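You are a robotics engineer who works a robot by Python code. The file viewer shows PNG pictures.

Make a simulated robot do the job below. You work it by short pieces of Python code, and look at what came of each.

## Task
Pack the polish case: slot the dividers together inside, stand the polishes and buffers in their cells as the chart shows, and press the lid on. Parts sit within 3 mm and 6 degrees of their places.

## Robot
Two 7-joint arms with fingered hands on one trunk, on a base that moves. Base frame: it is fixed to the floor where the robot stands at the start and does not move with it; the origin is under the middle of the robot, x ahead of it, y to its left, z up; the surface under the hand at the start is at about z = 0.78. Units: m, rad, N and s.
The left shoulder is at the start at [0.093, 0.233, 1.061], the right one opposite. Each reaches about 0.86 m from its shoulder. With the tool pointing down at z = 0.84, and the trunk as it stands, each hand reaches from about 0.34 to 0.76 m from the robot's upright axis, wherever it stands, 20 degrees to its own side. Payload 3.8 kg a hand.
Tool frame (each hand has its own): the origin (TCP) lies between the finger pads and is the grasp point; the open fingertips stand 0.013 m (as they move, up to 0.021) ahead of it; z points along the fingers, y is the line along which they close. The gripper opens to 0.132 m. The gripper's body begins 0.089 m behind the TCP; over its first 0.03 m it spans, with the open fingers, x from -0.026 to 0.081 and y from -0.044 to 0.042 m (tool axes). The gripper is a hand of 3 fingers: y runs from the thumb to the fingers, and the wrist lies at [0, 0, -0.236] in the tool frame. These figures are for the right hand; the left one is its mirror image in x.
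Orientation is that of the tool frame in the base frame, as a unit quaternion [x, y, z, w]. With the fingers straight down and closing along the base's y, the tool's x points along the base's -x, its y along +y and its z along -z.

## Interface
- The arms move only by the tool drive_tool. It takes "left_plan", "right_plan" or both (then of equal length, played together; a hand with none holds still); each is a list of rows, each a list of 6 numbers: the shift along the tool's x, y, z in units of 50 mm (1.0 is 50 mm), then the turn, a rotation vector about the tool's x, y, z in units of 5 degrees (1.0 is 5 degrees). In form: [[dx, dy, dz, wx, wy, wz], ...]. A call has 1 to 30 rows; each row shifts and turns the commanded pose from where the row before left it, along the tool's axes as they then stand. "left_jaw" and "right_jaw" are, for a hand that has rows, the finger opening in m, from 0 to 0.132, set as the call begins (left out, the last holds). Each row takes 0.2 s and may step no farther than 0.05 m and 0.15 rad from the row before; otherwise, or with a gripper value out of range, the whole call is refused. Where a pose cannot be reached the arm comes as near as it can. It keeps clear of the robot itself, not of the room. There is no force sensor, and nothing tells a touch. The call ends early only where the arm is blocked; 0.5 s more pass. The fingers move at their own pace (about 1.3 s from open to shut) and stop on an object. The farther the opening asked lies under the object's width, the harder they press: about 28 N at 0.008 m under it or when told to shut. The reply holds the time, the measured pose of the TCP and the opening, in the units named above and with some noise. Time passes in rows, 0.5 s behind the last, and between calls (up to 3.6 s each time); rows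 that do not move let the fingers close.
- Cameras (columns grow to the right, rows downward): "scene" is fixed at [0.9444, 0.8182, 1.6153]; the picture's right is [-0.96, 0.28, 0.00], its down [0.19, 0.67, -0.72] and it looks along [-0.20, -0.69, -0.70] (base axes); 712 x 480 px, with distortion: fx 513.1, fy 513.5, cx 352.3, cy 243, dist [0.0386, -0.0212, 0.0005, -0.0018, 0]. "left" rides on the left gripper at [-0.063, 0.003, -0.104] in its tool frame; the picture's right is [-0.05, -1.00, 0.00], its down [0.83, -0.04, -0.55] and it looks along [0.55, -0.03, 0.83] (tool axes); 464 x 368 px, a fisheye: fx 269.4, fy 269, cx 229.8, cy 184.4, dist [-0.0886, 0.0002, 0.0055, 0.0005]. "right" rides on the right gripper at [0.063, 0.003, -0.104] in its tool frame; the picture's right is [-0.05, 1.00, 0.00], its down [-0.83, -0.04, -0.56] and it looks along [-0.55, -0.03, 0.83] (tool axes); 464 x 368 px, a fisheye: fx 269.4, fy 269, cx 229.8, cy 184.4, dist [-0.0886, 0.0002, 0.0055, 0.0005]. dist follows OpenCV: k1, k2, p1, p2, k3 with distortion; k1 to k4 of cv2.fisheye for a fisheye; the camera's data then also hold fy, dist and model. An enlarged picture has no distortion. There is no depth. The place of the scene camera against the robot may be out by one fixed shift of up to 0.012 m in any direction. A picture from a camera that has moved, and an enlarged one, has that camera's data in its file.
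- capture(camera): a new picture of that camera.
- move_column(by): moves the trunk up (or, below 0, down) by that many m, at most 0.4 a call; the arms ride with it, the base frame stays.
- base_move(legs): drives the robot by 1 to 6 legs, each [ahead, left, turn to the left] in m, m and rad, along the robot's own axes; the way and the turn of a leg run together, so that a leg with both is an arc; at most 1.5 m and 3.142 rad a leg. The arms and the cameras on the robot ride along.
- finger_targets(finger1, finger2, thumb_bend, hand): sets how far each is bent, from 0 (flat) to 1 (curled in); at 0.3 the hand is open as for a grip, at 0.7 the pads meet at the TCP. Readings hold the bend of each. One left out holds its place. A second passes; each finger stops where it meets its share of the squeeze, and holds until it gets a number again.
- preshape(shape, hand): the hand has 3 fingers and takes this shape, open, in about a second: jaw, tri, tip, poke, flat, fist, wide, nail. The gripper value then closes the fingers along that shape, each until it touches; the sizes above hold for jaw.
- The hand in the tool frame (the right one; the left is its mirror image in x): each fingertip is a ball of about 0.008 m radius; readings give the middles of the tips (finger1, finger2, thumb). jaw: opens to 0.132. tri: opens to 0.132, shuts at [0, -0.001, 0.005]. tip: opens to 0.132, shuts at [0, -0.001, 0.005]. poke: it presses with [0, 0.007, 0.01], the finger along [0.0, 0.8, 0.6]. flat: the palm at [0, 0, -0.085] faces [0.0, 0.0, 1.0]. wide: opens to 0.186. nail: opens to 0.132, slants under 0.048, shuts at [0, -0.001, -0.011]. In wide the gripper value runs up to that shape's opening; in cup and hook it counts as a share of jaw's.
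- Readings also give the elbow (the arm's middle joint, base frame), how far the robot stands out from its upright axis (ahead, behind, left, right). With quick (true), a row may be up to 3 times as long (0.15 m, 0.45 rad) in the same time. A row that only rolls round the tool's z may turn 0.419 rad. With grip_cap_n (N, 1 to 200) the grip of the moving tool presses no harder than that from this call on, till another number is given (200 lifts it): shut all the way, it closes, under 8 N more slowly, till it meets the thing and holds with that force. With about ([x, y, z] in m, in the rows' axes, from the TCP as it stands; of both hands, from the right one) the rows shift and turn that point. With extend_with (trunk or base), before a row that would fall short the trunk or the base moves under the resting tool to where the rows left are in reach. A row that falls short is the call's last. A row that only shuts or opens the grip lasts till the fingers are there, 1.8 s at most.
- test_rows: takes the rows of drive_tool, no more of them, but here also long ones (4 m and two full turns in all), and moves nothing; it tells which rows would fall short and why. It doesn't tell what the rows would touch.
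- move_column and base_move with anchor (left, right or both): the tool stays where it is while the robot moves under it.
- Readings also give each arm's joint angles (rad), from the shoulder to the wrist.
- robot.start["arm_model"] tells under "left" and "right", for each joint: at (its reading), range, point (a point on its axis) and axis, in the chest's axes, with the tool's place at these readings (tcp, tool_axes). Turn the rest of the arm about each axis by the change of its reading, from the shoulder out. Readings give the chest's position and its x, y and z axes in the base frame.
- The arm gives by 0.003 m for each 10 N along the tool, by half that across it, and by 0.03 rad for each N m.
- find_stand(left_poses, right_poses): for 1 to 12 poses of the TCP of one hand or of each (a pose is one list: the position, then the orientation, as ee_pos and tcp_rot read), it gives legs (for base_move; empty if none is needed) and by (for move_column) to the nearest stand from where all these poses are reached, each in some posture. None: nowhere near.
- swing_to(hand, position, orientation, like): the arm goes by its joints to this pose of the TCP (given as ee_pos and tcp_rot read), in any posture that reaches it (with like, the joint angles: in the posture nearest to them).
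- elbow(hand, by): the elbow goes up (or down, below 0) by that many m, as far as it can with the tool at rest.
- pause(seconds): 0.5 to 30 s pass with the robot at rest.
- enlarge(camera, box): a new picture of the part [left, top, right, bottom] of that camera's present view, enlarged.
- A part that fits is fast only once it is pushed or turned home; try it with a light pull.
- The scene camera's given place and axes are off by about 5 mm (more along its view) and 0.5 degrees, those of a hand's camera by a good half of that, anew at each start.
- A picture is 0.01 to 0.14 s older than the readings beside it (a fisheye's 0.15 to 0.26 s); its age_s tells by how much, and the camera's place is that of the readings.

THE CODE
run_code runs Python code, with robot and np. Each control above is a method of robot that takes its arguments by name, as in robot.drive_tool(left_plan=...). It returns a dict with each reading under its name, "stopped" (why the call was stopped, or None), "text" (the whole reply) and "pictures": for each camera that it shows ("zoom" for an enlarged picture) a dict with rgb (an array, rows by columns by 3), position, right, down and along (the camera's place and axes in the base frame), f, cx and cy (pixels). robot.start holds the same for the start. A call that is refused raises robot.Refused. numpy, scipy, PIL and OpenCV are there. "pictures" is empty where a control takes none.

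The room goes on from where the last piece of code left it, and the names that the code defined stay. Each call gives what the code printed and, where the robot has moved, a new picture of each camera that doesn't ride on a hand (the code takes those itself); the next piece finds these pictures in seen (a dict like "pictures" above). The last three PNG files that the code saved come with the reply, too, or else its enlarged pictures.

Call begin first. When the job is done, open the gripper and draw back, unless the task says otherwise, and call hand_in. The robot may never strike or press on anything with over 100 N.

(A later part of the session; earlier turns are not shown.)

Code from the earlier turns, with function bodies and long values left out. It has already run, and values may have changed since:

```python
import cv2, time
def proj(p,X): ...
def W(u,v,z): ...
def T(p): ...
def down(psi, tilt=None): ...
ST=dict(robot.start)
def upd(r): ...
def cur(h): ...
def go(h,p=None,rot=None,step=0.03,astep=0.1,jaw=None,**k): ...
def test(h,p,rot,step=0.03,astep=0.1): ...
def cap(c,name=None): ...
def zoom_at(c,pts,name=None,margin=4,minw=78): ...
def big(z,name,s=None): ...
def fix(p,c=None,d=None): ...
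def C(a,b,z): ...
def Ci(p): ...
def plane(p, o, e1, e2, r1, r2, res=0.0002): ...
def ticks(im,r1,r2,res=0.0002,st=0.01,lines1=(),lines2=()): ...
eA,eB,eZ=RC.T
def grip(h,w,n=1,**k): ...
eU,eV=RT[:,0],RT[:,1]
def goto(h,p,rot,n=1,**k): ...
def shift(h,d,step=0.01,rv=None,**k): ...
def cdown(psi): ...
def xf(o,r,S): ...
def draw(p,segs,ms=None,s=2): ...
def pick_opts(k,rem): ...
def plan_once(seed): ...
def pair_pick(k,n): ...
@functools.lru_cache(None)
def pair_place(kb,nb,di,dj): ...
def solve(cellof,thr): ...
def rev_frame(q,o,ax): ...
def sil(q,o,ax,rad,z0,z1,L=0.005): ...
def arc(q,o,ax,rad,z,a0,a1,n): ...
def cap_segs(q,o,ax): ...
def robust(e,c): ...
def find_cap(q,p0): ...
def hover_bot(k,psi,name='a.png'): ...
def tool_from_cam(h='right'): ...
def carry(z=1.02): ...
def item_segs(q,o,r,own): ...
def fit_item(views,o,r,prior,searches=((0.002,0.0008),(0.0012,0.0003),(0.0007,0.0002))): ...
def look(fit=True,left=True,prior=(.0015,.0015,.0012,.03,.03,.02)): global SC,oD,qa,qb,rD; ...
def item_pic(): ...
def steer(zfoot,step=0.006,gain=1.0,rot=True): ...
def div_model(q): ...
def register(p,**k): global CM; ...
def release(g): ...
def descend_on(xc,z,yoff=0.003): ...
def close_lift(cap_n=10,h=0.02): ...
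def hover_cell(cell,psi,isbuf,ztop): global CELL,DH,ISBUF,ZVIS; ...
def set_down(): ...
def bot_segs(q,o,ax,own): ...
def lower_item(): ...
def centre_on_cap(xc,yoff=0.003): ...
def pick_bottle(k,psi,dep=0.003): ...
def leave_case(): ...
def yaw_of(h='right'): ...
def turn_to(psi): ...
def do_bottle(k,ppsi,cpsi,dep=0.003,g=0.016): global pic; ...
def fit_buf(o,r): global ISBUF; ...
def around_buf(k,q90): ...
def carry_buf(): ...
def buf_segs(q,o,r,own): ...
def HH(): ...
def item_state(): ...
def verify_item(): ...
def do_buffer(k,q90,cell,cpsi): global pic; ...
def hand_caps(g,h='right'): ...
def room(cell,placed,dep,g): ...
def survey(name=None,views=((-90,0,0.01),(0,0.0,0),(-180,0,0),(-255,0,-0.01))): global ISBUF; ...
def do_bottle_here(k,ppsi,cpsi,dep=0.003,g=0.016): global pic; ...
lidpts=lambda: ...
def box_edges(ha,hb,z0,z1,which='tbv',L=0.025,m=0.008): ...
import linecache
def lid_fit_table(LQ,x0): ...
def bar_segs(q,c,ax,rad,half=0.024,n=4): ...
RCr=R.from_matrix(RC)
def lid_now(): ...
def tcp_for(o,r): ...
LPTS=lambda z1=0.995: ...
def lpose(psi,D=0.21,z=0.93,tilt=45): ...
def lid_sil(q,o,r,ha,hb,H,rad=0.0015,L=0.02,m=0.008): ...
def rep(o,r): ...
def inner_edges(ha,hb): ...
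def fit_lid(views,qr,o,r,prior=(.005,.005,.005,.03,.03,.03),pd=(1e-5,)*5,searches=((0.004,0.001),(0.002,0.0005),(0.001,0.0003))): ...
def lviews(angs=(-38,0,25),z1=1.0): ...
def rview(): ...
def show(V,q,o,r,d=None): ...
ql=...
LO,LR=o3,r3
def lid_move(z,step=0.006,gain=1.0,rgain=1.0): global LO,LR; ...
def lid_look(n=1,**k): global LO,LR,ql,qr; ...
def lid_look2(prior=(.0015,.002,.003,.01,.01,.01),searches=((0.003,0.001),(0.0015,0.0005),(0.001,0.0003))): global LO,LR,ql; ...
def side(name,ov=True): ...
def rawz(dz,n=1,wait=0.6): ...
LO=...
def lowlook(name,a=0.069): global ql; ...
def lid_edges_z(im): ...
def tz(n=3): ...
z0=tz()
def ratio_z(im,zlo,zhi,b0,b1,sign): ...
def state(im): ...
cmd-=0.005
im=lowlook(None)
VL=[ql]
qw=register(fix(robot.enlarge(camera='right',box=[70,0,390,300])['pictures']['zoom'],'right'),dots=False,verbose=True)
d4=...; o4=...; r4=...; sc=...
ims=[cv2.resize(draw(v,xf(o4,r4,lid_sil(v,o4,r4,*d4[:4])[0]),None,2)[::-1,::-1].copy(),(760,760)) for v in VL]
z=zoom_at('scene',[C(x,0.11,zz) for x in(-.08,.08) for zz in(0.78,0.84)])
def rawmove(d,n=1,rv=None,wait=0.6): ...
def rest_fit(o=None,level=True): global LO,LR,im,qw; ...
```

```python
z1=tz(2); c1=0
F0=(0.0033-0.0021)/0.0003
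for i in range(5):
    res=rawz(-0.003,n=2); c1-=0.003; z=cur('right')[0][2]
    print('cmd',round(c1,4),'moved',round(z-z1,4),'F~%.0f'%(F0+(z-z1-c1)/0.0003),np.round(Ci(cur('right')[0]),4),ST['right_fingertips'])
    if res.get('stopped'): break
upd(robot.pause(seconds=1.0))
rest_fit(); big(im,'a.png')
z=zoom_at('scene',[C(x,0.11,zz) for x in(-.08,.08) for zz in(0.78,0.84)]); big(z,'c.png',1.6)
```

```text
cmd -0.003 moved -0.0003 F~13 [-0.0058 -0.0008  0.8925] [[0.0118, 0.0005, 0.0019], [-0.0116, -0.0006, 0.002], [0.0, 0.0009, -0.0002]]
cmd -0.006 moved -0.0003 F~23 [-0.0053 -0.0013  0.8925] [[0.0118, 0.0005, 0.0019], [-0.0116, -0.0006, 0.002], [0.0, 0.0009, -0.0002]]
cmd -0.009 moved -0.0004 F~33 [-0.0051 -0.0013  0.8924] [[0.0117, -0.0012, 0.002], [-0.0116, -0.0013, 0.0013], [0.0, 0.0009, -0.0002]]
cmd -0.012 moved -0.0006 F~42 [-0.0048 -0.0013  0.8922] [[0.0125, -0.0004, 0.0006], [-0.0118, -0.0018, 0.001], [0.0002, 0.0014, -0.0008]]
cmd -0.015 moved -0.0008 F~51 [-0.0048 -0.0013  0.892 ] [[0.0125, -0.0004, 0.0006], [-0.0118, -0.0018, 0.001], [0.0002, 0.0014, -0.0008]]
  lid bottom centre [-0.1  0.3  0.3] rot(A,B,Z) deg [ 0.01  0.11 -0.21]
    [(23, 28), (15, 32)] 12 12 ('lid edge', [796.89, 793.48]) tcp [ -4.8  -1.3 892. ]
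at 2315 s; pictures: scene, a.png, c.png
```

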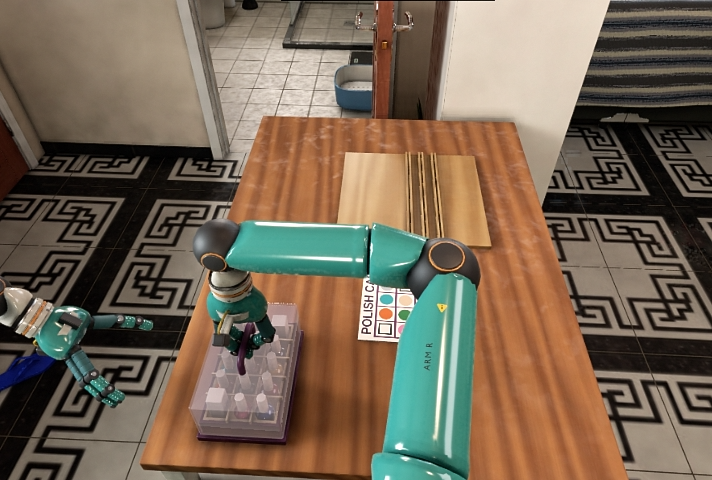

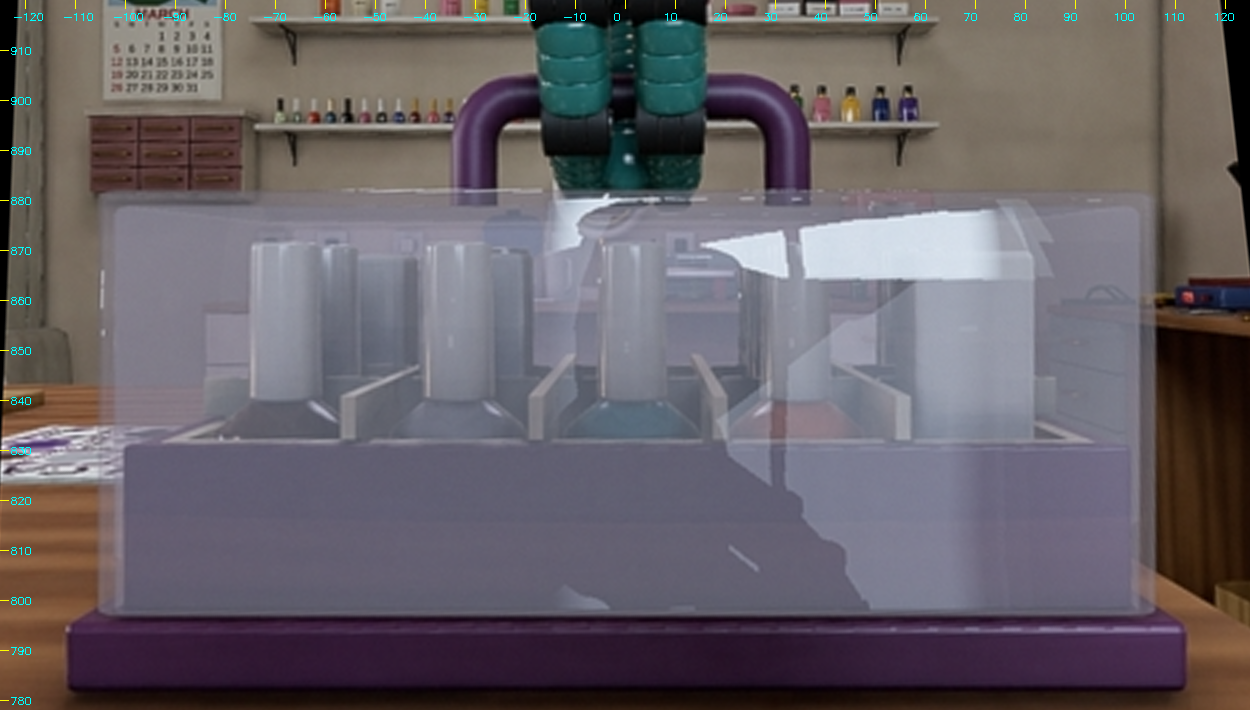

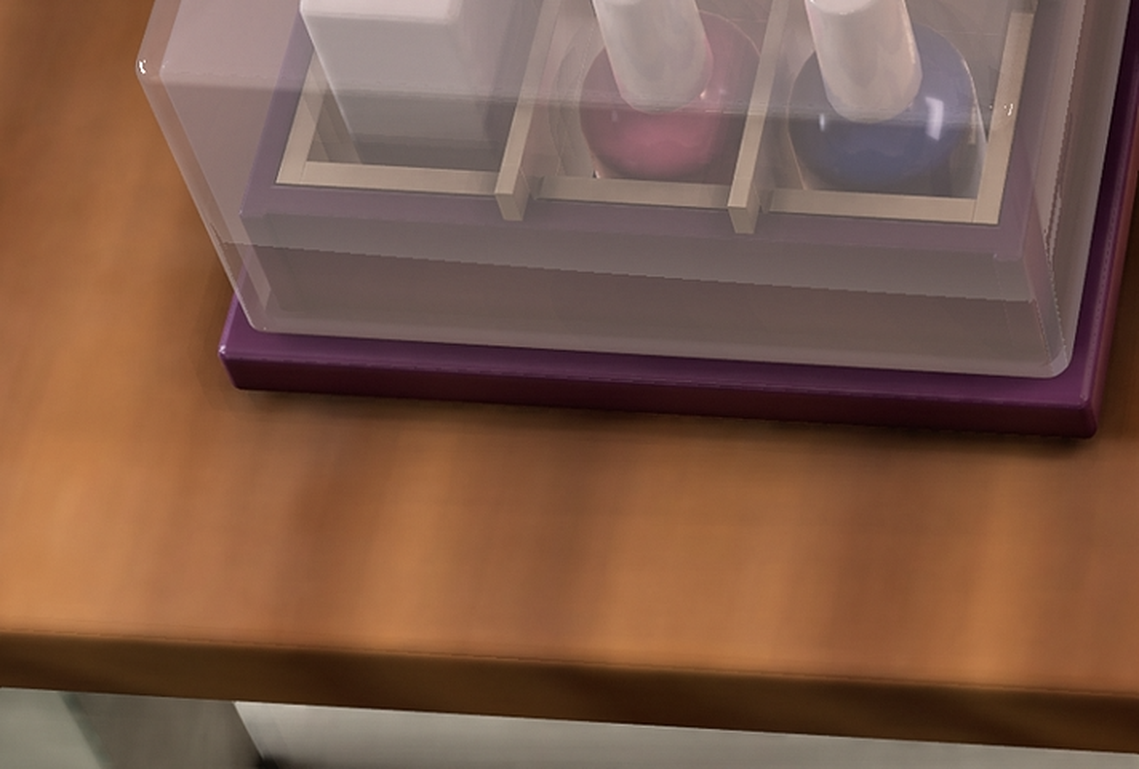

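```python
def lid_top(im): return [ratio_z(im,0.878,0.892,a,b,1) for a,b in((-0.07,-0.05),(0.09,0.1))]
def lid_bot(im): return [ratio_z(im,0.7955,0.806,a,b,-1) for a,b in((-0.098,-0.07),(-0.02,0.02),(0.07,0.098))]
print(lid_bot(im))
rawz(0.015,n=6); c1+=0.015
im=lowlook(None); print('cmd',round(c1,4),'moved',round(cur('right')[0][2]-z1,4),lid_bot(im),np.round(ql['d'][:3]*1000,1))
for i in range(3):
    rawz(0.0013); c1+=0.0013; z=cur('right')[0][2]; im=lowlook(None)
    print('cmd',round(c1,4),'moved',round(z-z1,4),lid_bot(im),'reg d',np.round(ql['d'][:3]*1000,1),ST['right_finger_gap'])
    if max(lid_bot(im))>798.5: break
big(im,'a.png')
```

```text
[796.89, 796.89, 796.93]
cmd 0.0 moved 0.0002 [796.66, 796.76, 796.91] [-0.1  0.1  1.3]
cmd 0.0013 moved 0.0002 [796.75, 796.82, 796.93] reg d [-0.1  0.1  1.5] 0.0
cmd 0.0026 moved 0.0006 [796.71, 796.79, 796.91] reg d [-0.1  0.   1.4] 0.0
cmd 0.0039 moved 0.0008 [796.72, 796.79, 796.91] reg d [-0.1  0.   1.4] 0.0
at 2320 s; pictures: scene, a.png
```

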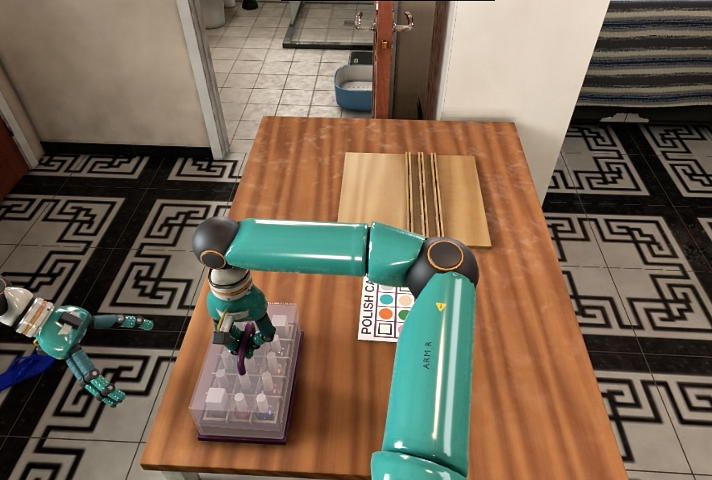

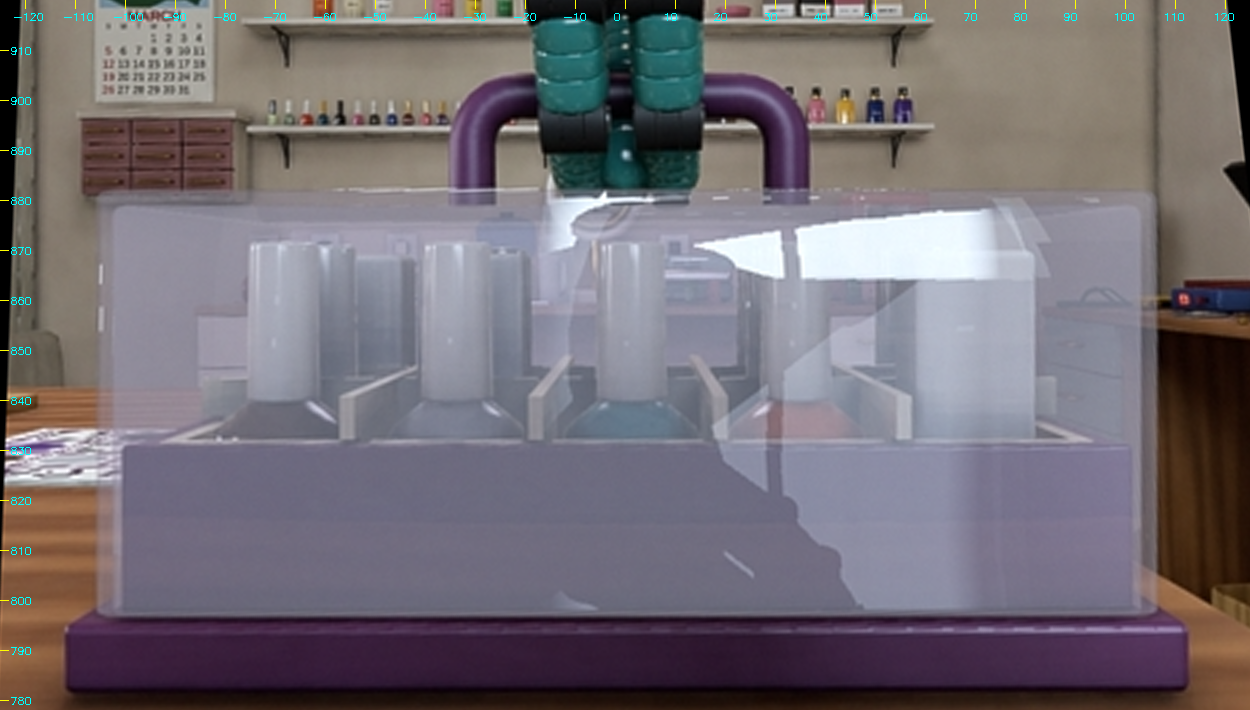

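```python
rawz(-0.003,n=2); c1-=0.003
print(np.round(Ci(cur('right')[0])*1000,1))
import re
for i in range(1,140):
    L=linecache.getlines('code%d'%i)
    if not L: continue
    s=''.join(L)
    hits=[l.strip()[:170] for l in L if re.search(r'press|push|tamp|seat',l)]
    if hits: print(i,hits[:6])
```

```text
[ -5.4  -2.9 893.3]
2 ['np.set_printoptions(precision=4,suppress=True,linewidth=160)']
at 2322 s; pictures: scene
```

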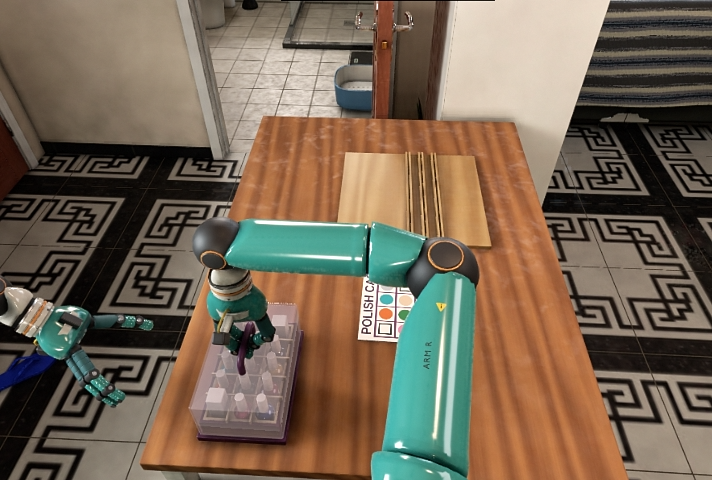

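```python
idx=[i for i in range(1,160) if linecache.getlines('code%d'%i)]
print(idx[0],idx[-1],len(idx))
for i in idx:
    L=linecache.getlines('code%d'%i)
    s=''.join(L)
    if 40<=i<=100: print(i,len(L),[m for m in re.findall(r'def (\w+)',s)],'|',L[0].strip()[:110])
```

```text
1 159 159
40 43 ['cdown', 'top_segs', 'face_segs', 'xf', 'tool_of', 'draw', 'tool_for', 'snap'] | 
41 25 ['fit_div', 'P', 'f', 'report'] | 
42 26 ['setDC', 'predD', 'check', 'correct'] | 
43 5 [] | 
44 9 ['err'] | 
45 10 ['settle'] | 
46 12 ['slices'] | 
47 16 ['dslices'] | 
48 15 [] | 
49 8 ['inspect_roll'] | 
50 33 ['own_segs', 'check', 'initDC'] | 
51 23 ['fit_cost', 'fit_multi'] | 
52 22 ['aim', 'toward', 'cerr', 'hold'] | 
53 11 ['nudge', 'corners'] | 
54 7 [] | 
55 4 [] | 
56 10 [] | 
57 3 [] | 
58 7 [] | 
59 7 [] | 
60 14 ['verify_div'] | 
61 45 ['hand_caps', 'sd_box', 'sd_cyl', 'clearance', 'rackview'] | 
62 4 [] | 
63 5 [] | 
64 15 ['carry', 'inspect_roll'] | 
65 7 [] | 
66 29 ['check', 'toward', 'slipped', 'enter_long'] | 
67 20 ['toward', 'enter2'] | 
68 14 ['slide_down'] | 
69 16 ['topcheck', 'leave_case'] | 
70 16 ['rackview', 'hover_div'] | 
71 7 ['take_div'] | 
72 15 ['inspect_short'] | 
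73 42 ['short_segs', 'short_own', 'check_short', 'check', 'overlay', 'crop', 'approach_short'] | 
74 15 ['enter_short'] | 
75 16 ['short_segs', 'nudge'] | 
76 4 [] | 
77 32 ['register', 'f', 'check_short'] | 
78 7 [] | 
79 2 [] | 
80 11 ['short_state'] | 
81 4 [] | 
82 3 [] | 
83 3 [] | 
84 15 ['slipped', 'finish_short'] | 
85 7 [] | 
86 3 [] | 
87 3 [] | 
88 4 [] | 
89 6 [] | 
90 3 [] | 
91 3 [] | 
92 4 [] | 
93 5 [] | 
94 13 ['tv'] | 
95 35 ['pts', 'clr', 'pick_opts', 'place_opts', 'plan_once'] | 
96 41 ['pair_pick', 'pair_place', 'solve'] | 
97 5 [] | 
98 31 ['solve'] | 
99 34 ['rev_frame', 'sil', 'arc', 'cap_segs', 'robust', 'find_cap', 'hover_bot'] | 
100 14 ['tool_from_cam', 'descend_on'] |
at 2322 s; pictures: none, as the robot has not moved
```

```python
grip('right',0.02,2); print(ST['right_finger_gap'],np.round(Ci(cur('right')[0])*1000,1),ST['right_fingertips'])
res=upd(robot.drive_tool(right_plan=[[0,0,-0.04,0,0,0]]*2,right_jaw=0.04)); c1+=0.004
upd(robot.pause(seconds=0.6)); print(ST['right_finger_gap'],np.round(Ci(cur('right')[0])*1000,1))
rawz(0.02,n=4); c1+=0.02
zf=tz(3); print('free z',round(zf,4),'-> commanded z at the pull test',round(zf-c1+0.0039,4),'vs measured there',round(z1+0.0008,4),'; at the full press',round(zf-c1-0.015,4),'vs',round(z1-0.0008,4))
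im=lowlook('a.png'); print(lid_bot(im))
```

```text
0.0221 [ -5.8  -1.9 896.4] [[0.012, 0.0182, 0.0048], [-0.0121, 0.0172, 0.0042], [0.0002, -0.0206, 0.0038]]
0.0424 [ -5.5  -1.3 896.8]
free z 0.9151 -> commanded z at the pull test 0.8941 vs measured there 0.8936 ; at the full press 0.8752 vs 0.892
[796.62, 796.71, 796.85]
at 2328 s; pictures: scene, a.png
```

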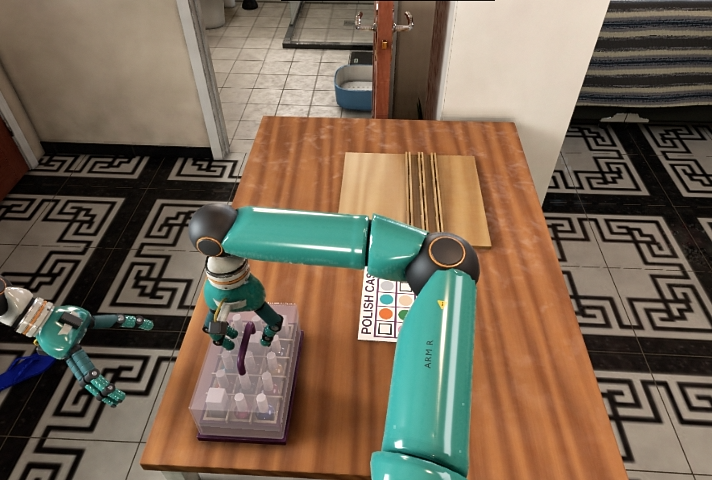

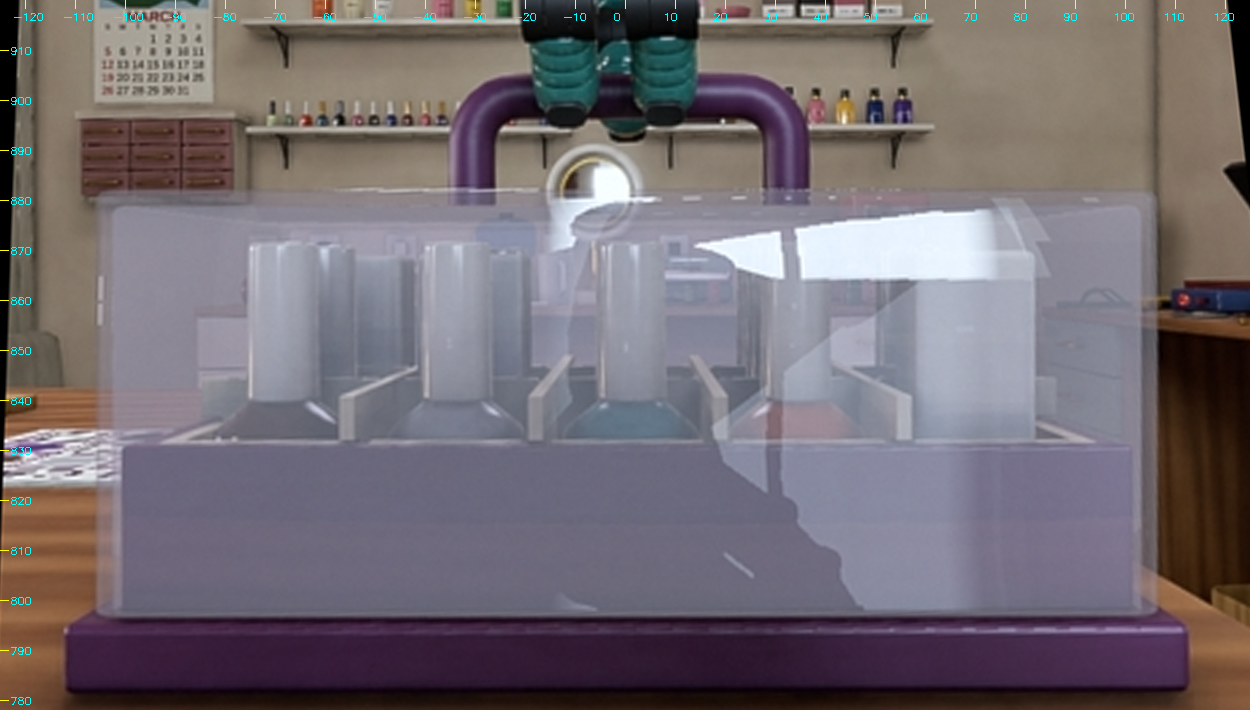

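```python
goto('right',C(0,0.0003,0.9125),cdown(-90),n=2,step=0.003)
upd(robot.pause(seconds=0.5))
qw=register(fix(robot.enlarge(camera='right',box=[70,0,390,300])['pictures']['zoom'],'right'),dots=False)
print(np.round(Ci(cur('right')[0])*1000,1),np.round(qw['d']*1000,1),qw['n'])
zn=tz(3)
grip('right',0.0,3,grip_cap_n=15); upd(robot.pause(seconds=0.5))
print('neutral',round(zn,4),'after closing',np.round(Ci(cur('right')[0])*1000,1),ST['right_finger_gap'],ST['right_fingertips'])
im=lowlook(None); print(lid_bot(im),np.round(ql['d'][:3]*1000,1)); c2=0
for i in range(3):
    rawz(0.0012); c2+=0.0012; z=cur('right')[0][2]; im=lowlook(None)
    print('cmd',round(c2,4),'moved',round(z-zn,4),lid_bot(im),'reg d',np.round(ql['d'][:3]*1000,1),ST['right_finger_gap'])
    if max(lid_bot(im))>798.3: break
big(im,'a.png')
```

```text
[ -0.9   1.4 912.4] [-0.3 -1.6  2.   0.3 -0.3 -0.1] 10
neutral 0.9124 after closing [ -0.3   1.4 911.4] 0.0072 [[0.0121, 0.0106, 0.0051], [-0.0123, 0.0123, 0.0047], [0.0007, -0.0117, 0.0049]]
[796.64, 796.73, 796.86] [-0.  -0.   1.3]
cmd 0.0012 moved -0.0006 [796.61, 796.71, 796.84] reg d [-0.  -0.1  1.2] 0.0072
cmd 0.0024 moved 0.0013 [796.54, 796.65, 796.81] reg d [-0.1 -0.1  1. ] 0.0073
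cmd 0.0036 moved 0.0016 [796.52, 796.63, 796.79] reg d [-0.1 -0.1  1. ] 0.0072
at 2338 s; pictures: scene, a.png
```

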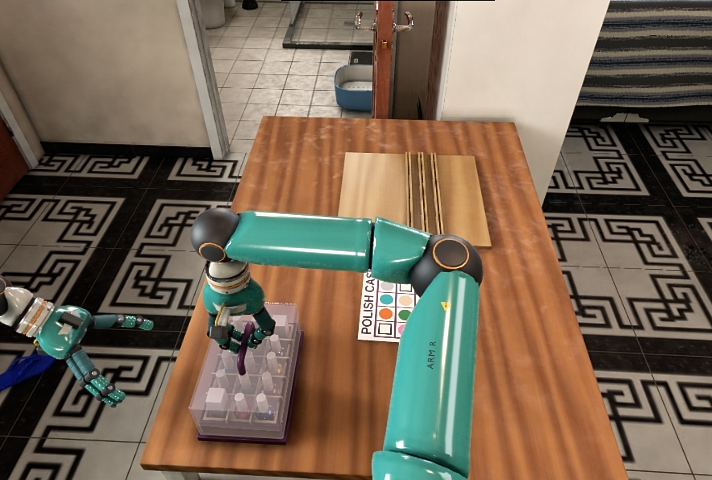

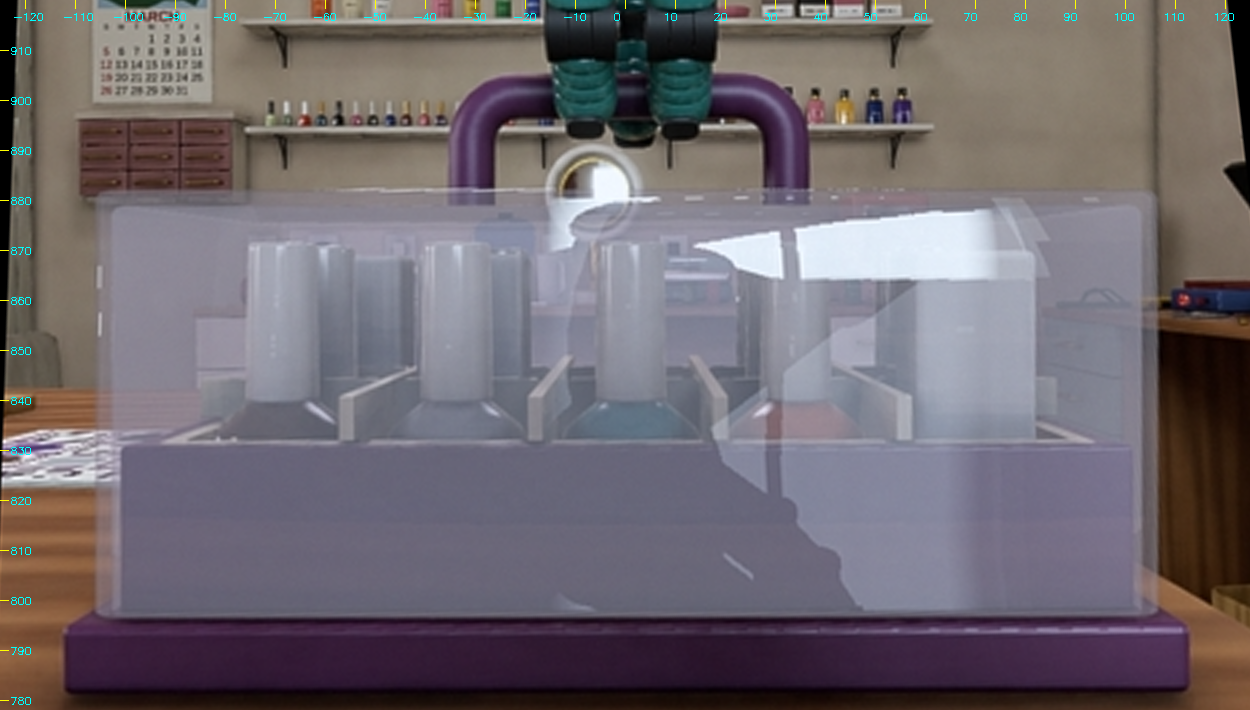

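```python
BOX=None
def rawleft():
    return robot.enlarge(camera='left',box=BOX)['pictures']['zoom']['rgb'].astype(np.float32).mean(2)
p_=robot.capture(camera='left')['pictures']['left']; uv=proj(fix(p_,'left'),[C(x,y,zz) for x in(-.07,.075) for y in(-.115,.115) for zz in(0.775,0.99)])
BOX=[int(x) for x in np.r_[np.maximum(uv.min(0)-3,0),np.minimum(uv.max(0)+3,[464,368])]]
zq=fix(robot.enlarge(camera='left',box=BOX)['pictures']['zoom'],'left'); ref=zq['rgb'].astype(np.float32).mean(2)
def patch_shift(a,b,P,hw):
    u,v=np.round(proj(zq,P)[0]).astype(int); A=a[v-hw[1]:v+hw[1],u-hw[0]:u+hw[0]]; B=b[v-hw[1]-12:v+hw[1]+12,u-hw[0]:u+hw[0]]
    A=A-A.mean(); s=np.array([-(((B[k:k+2*hw[1]]-B[k:k+2*hw[1]].mean())-A)**2).mean() for k in range(25)]); j=int(np.clip(np.argmax(s),1,23))
    dj=0.5*(s[j-1]-s[j+1])/(s[j-1]-2*s[j]+s[j+1]); mpp=((P-zq['position'])@zq['along'])/zq['f']
    return round(float((j+dj-12)*mpp*1000),2)
PT={'knuckle':(C(0.045,0,0.955),(25,14)),'tips':(C(0.012,0.001,0.905),(25,10)),'bar':(C(0,0.03,0.912),(12,10)),'foot-':(C(0.073,-0.08,0.785),(30,7)),'foot+':(C(0.073,0.08,0.785),(30,7))}
def shifts(): b=rawleft(); return {k:patch_shift(ref,b,*v) for k,v in PT.items()}
print(BOX,shifts())
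for i in range(2):
    rawz(0.0012); c2+=0.0012; s=shifts(); im=lowlook(None)
    print('cmd',round(c2,4),'moved',round(cur('right')[0][2]-zn,4),s,lid_bot(im),ST['right_finger_gap'])
    if abs(s['bar'])>0.6: break
big(im,'a.png'); big(zq['rgb'][::-1,::-1].copy(),'b.png',1.7)
```

```text
[109, 127, 337, 339] {'knuckle': 0.05, 'tips': 0.03, 'bar': 0.03, 'foot-': 0.03, 'foot+': -0.0}
cmd 0.0048 moved 0.0052 {'knuckle': 4.97, 'tips': 5.03, 'bar': 5.47, 'foot-': 0.22, 'foot+': 0.15} [800.72, 801.45, 802.26] 0.0071
at 2339 s; pictures: scene, a.png, b.png
```

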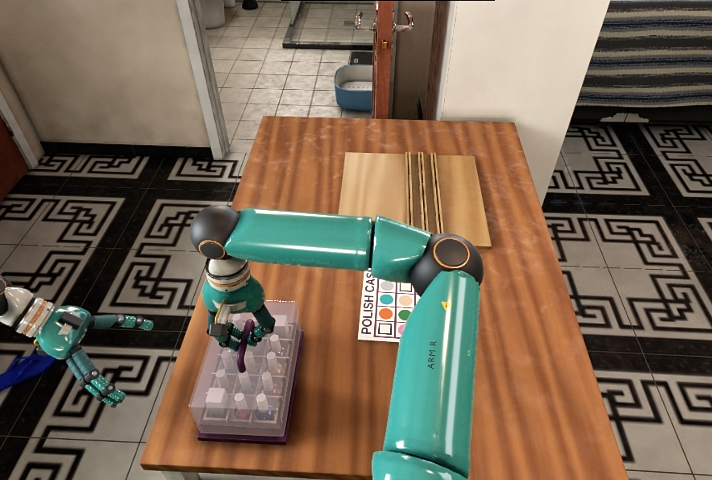

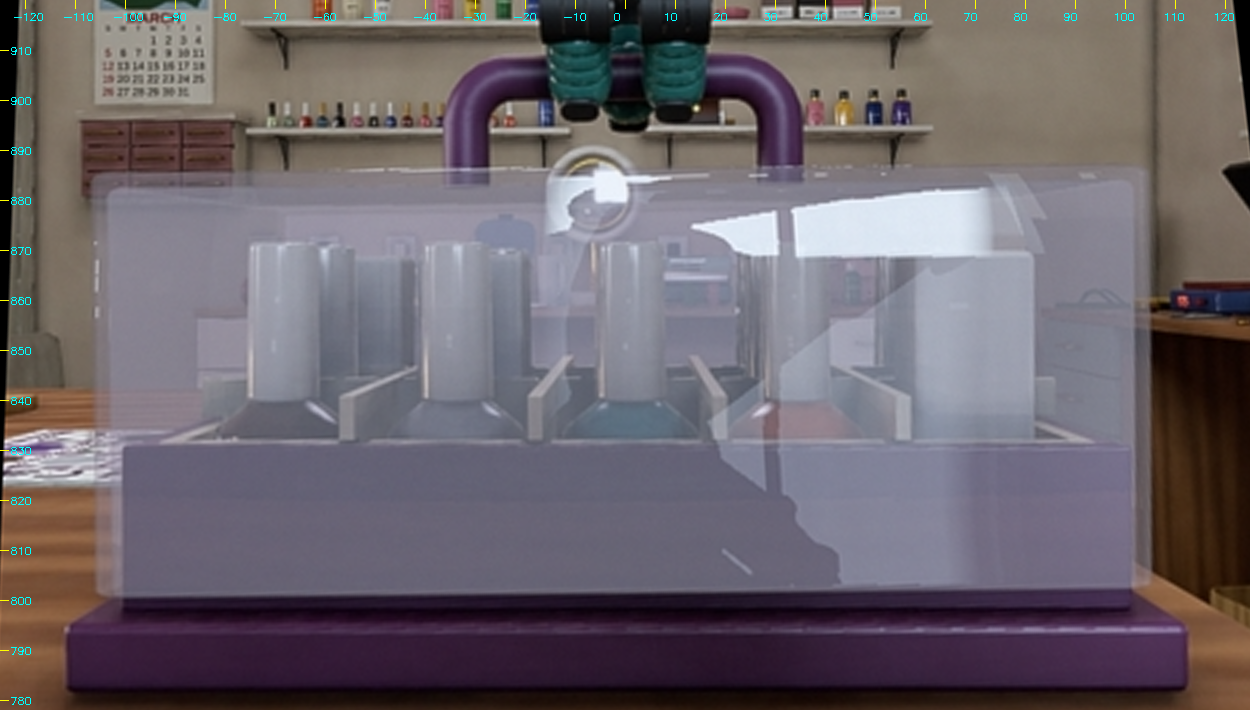

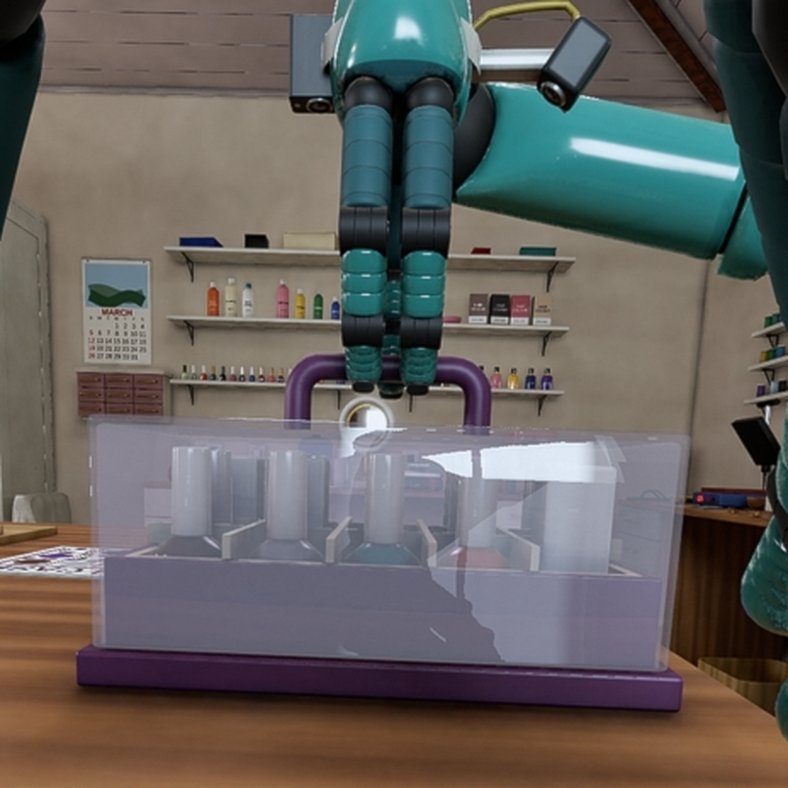

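```python
rest_fit(C(0,-0.001,0.801),level=False)
lid_move(0.815,step=0.003,gain=0.7,rgain=0.5); rest_fit(LO,level=False)
lid_move(0.845,step=0.004,gain=0.7,rgain=0.5)
lid_move(0.90,step=0.008,gain=0.0,rgain=0.0)
print(ST['right_finger_gap'],np.round(Ci(cur('right')[0]),4))
im=lowlook('a.png')
ps=fix(cap('scene'),'scene')
r1=(0.40,0.98); r2=(0.22,0.80)
big(ticks(plane(ps,W(0,0,0.784),eU,eV,r1,r2,0.0007),r1,r2,0.0007,0.05),'b.png')
```

```text
lid bottom centre [-0.3  0.2  2.7] rot(A,B,Z) deg [ 0.43 -1.83  0.02]
    [(21, 28), (16, 32)] 17 10 ('lid edge', [800.96, 793.6]) tcp [ -0.6   0.  917.6]
  lid bottom centre [-0.6  0.4 20.9] rot(A,B,Z) deg [-0.25  0.99  0.73]
    [(22, 28), (24, 32)] 10 11 ('lid edge', [798.63, 793.43]) tcp [  2.3   1.6 933.8]
0.0071 [0.0023 0.0019 1.0172]
at 2346 s; pictures: scene, a.png, b.png
```

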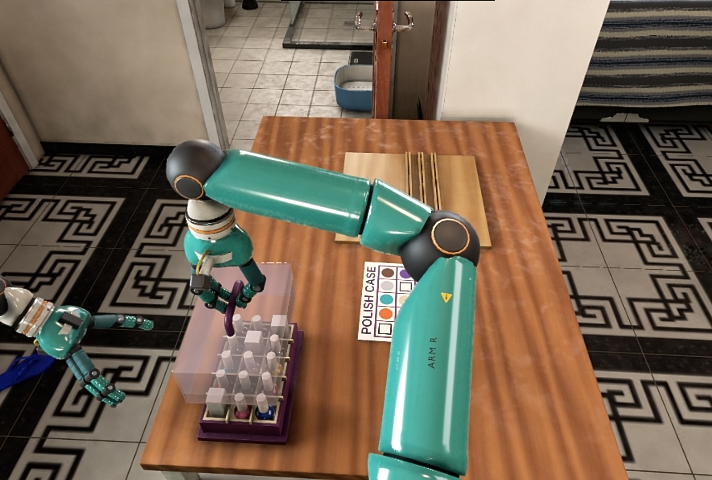

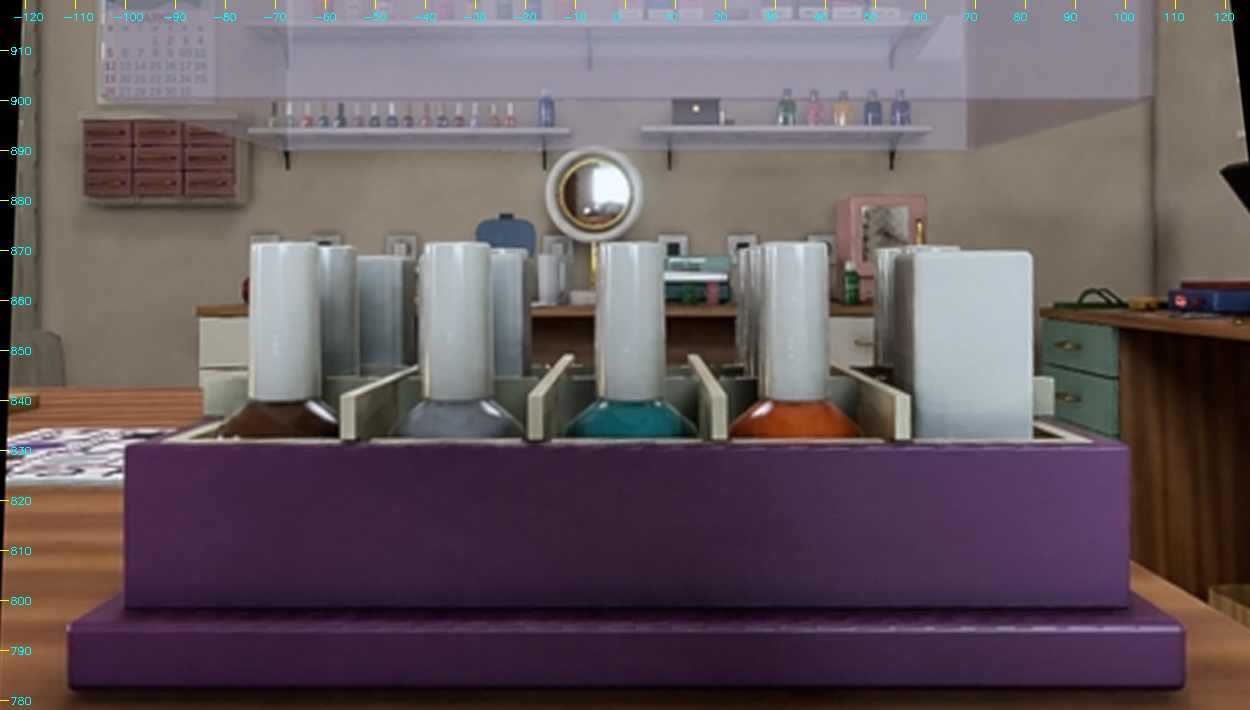

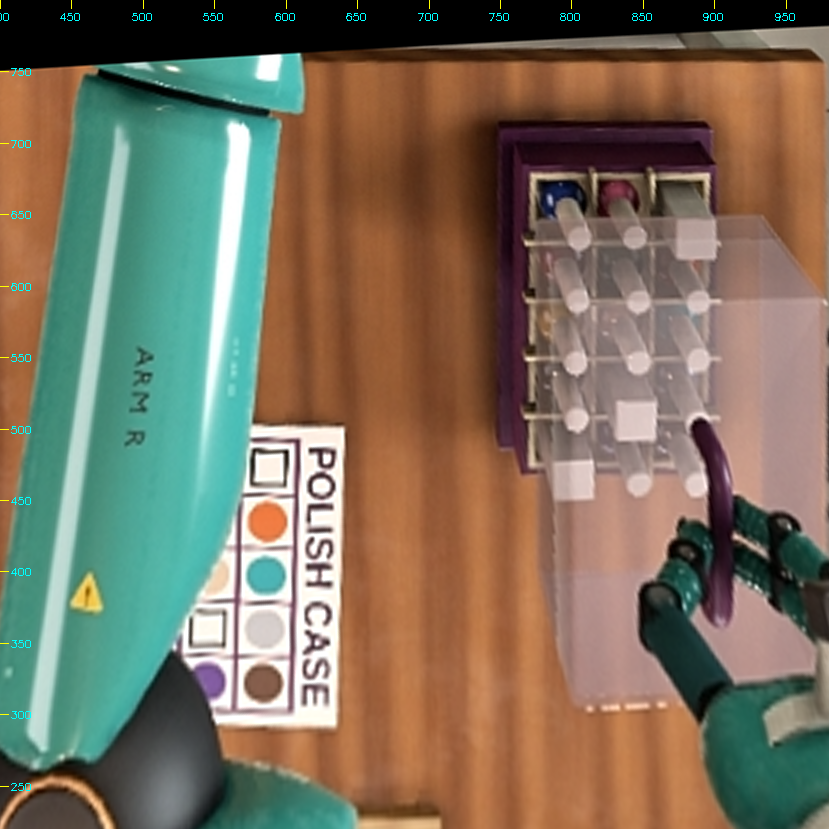

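```python
PU,PV=0.57,0.638
print(test('right',W(PU,PV,0.9),down(-90))[:120])
go('right',W(PU,PV,1.015),down(-90),step=0.015)
go('right',W(PU,PV,0.912),down(-90),step=0.01)
upd(robot.pause(seconds=0.5)); zs=cur('right')[0][2]; c=0
for i in range(5):
    rawz(-0.003,n=2,wait=0.5); c-=0.003; z=cur('right')[0][2]; print(round(zs+c,4),round(z,4),ST['right_finger_gap'])
    if z-(zs+c)>0.0018 and zs+c<0.903: break
z_=zoom_at('scene',[W(PU+a,PV+b,zz) for a in(-.09,.09) for b in(-.13,.13) for zz in(0.78,0.92)]); big(z_,'a.png')
big(cap('right'),'b.png')
```

```text
every row is in reach
right fingertips at the last pose, as now bent (base frame): [[0.763, 0.417, 0.893], [0.756, 0.395
0.9095 0.9088 0.0072
0.9065 0.9053 0.0072
0.9035 0.903 0.0072
0.9005 0.9 0.0072
0.8975 0.8962 0.0072
at 2360 s; pictures: scene, a.png, b.png
```

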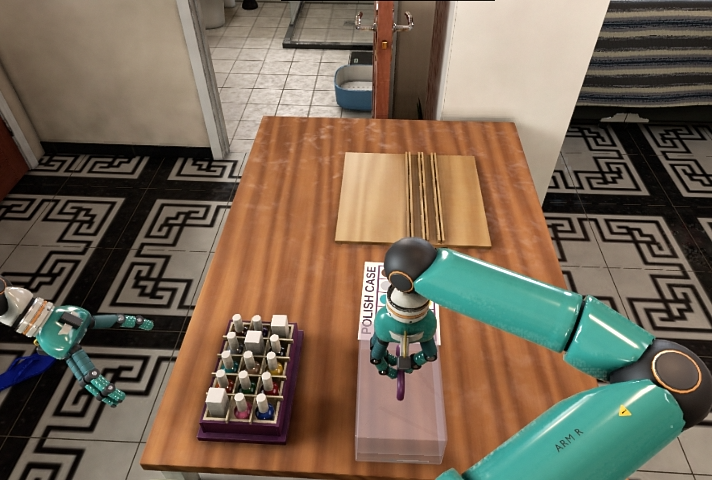

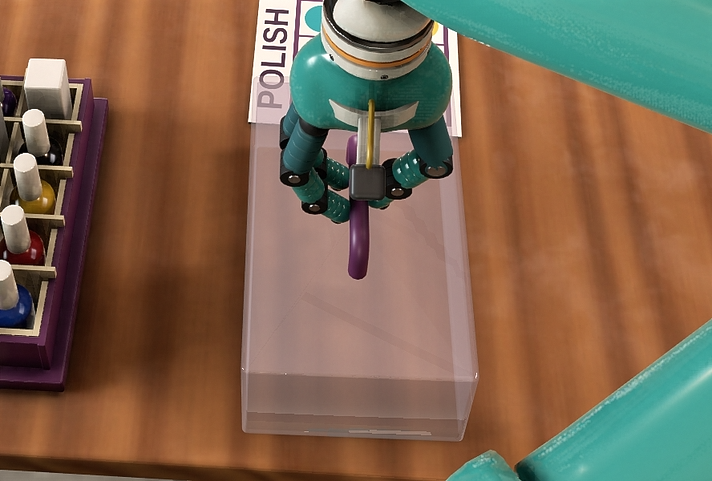

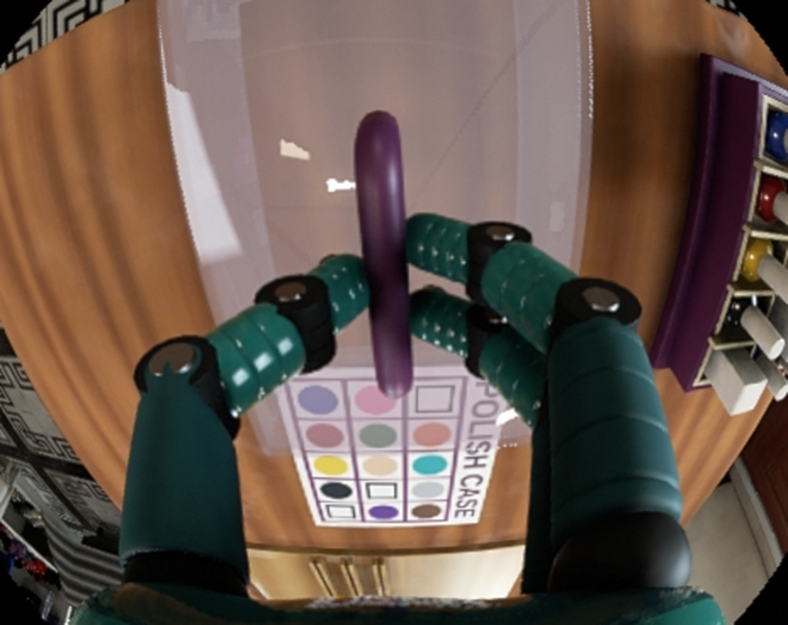

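```python
def sc_img(): return robot.enlarge(camera='scene',box=[340,380,460,480])['pictures']['zoom']['rgb'].astype(np.float32).mean(2)
prev=sc_img()
for i in range(4):
    rawz(-0.0015,wait=0.5); c-=0.0015; z=cur('right')[0][2]; now=sc_img()
    H=now.shape[0]; a=prev[int(H*0.72):int(H*0.92),250:450].mean(1); b=now[int(H*0.72):int(H*0.92),250:450].mean(1)
    e=[np.mean((np.interp(np.arange(8,len(a)-8)+s,np.arange(len(b)),b)-a[8:-8])**2) for s in np.arange(-6,6.01,0.1)]; s=np.arange(-6,6.01,0.1)[np.argmin(e)]
    print(round(zs+c,4),round(z,4),'lid edge moved px',round(s,1)); prev=now
    if abs(s)<0.7: break
big(now.astype(np.uint8),'a.png')
```

```text
0.896 0.8966 lid edge moved px 2.7
0.8945 0.8961 lid edge moved px 0.1
at 2362 s; pictures: scene, a.png
```

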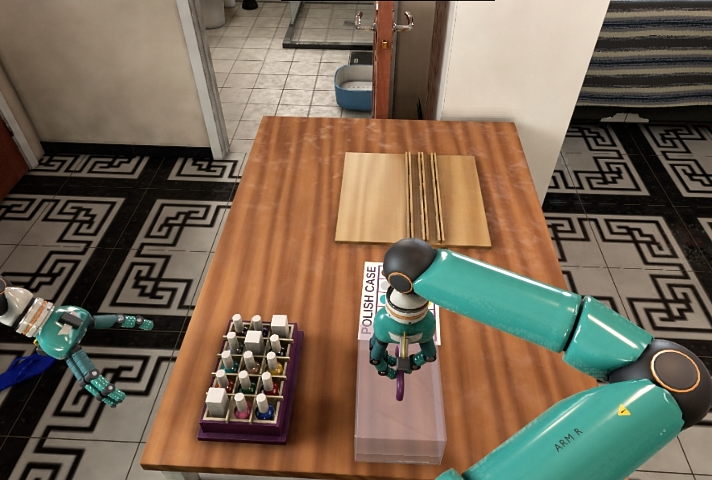

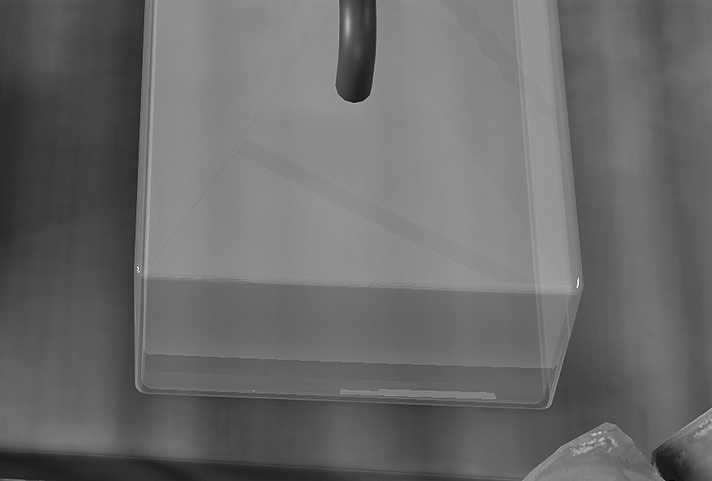

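```python
rawz(0.001); PGP=cur('right'); print(T(PGP[0]))
grip('right',0.035,2); shift('right',[0,0,0.05],step=0.01); go('right',W(0.66,0.62,0.99),down(-90))
go('right',C(0.0,0.0,0.97),cdown(-45),astep=0.1); go('right',C(0.06,0.0,0.93),cdown(0),astep=0.1)
r=upd(robot.preshape(shape='tip',hand='right')); print(ST['right_finger_gap'],ST['right_fingertips'])
ims=[]
for w in (0.012,0.0):
    grip('right',w,2,grip_cap_n=10); print(w,ST['right_finger_gap'],ST['right_fingertips'])
    z=zoom_at('left',[cur('right')[0]+[a,b,zz] for a in(-.05,.05) for b in(-.05,.05) for zz in(-0.02,0.07)]); ims.append(z['rgb'][::-1,::-1]); ims.append(zoom_at('right',[cur('right')[0]+[a,b,zz] for a in(-.025,.025) for b in(-.025,.025) for zz in(-0.02,0.01)])['rgb'])
print([i.shape for i in ims])
big(np.hstack([cv2.resize(i,(464,464)) for i in ims[:2]]),'a.png',1.5); big(np.hstack([cv2.resize(i,(464,464)) for i in ims[2:]]),'b.png',1.5)
```

```text
[0.5711 0.6379 0.8963]
0.1311 [[0.0116, 0.0734, 0.0065], [-0.0121, 0.073, 0.0059], [0.0003, -0.0744, 0.0049]]
0.012 0.0103 [[0.0124, 0.0131, 0.0049], [-0.0119, 0.0129, 0.0052], [0.0005, -0.0146, 0.0038]]
0.0 0.0 [[0.0114, 0.0039, 0.0047], [-0.0116, 0.0036, 0.0052], [0.0003, -0.0029, 0.0031]]
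[(464, 464, 3), (464, 464, 3), (464, 464, 3), (464, 464, 3)]
at 2377 s; pictures: scene, a.png, b.png
```

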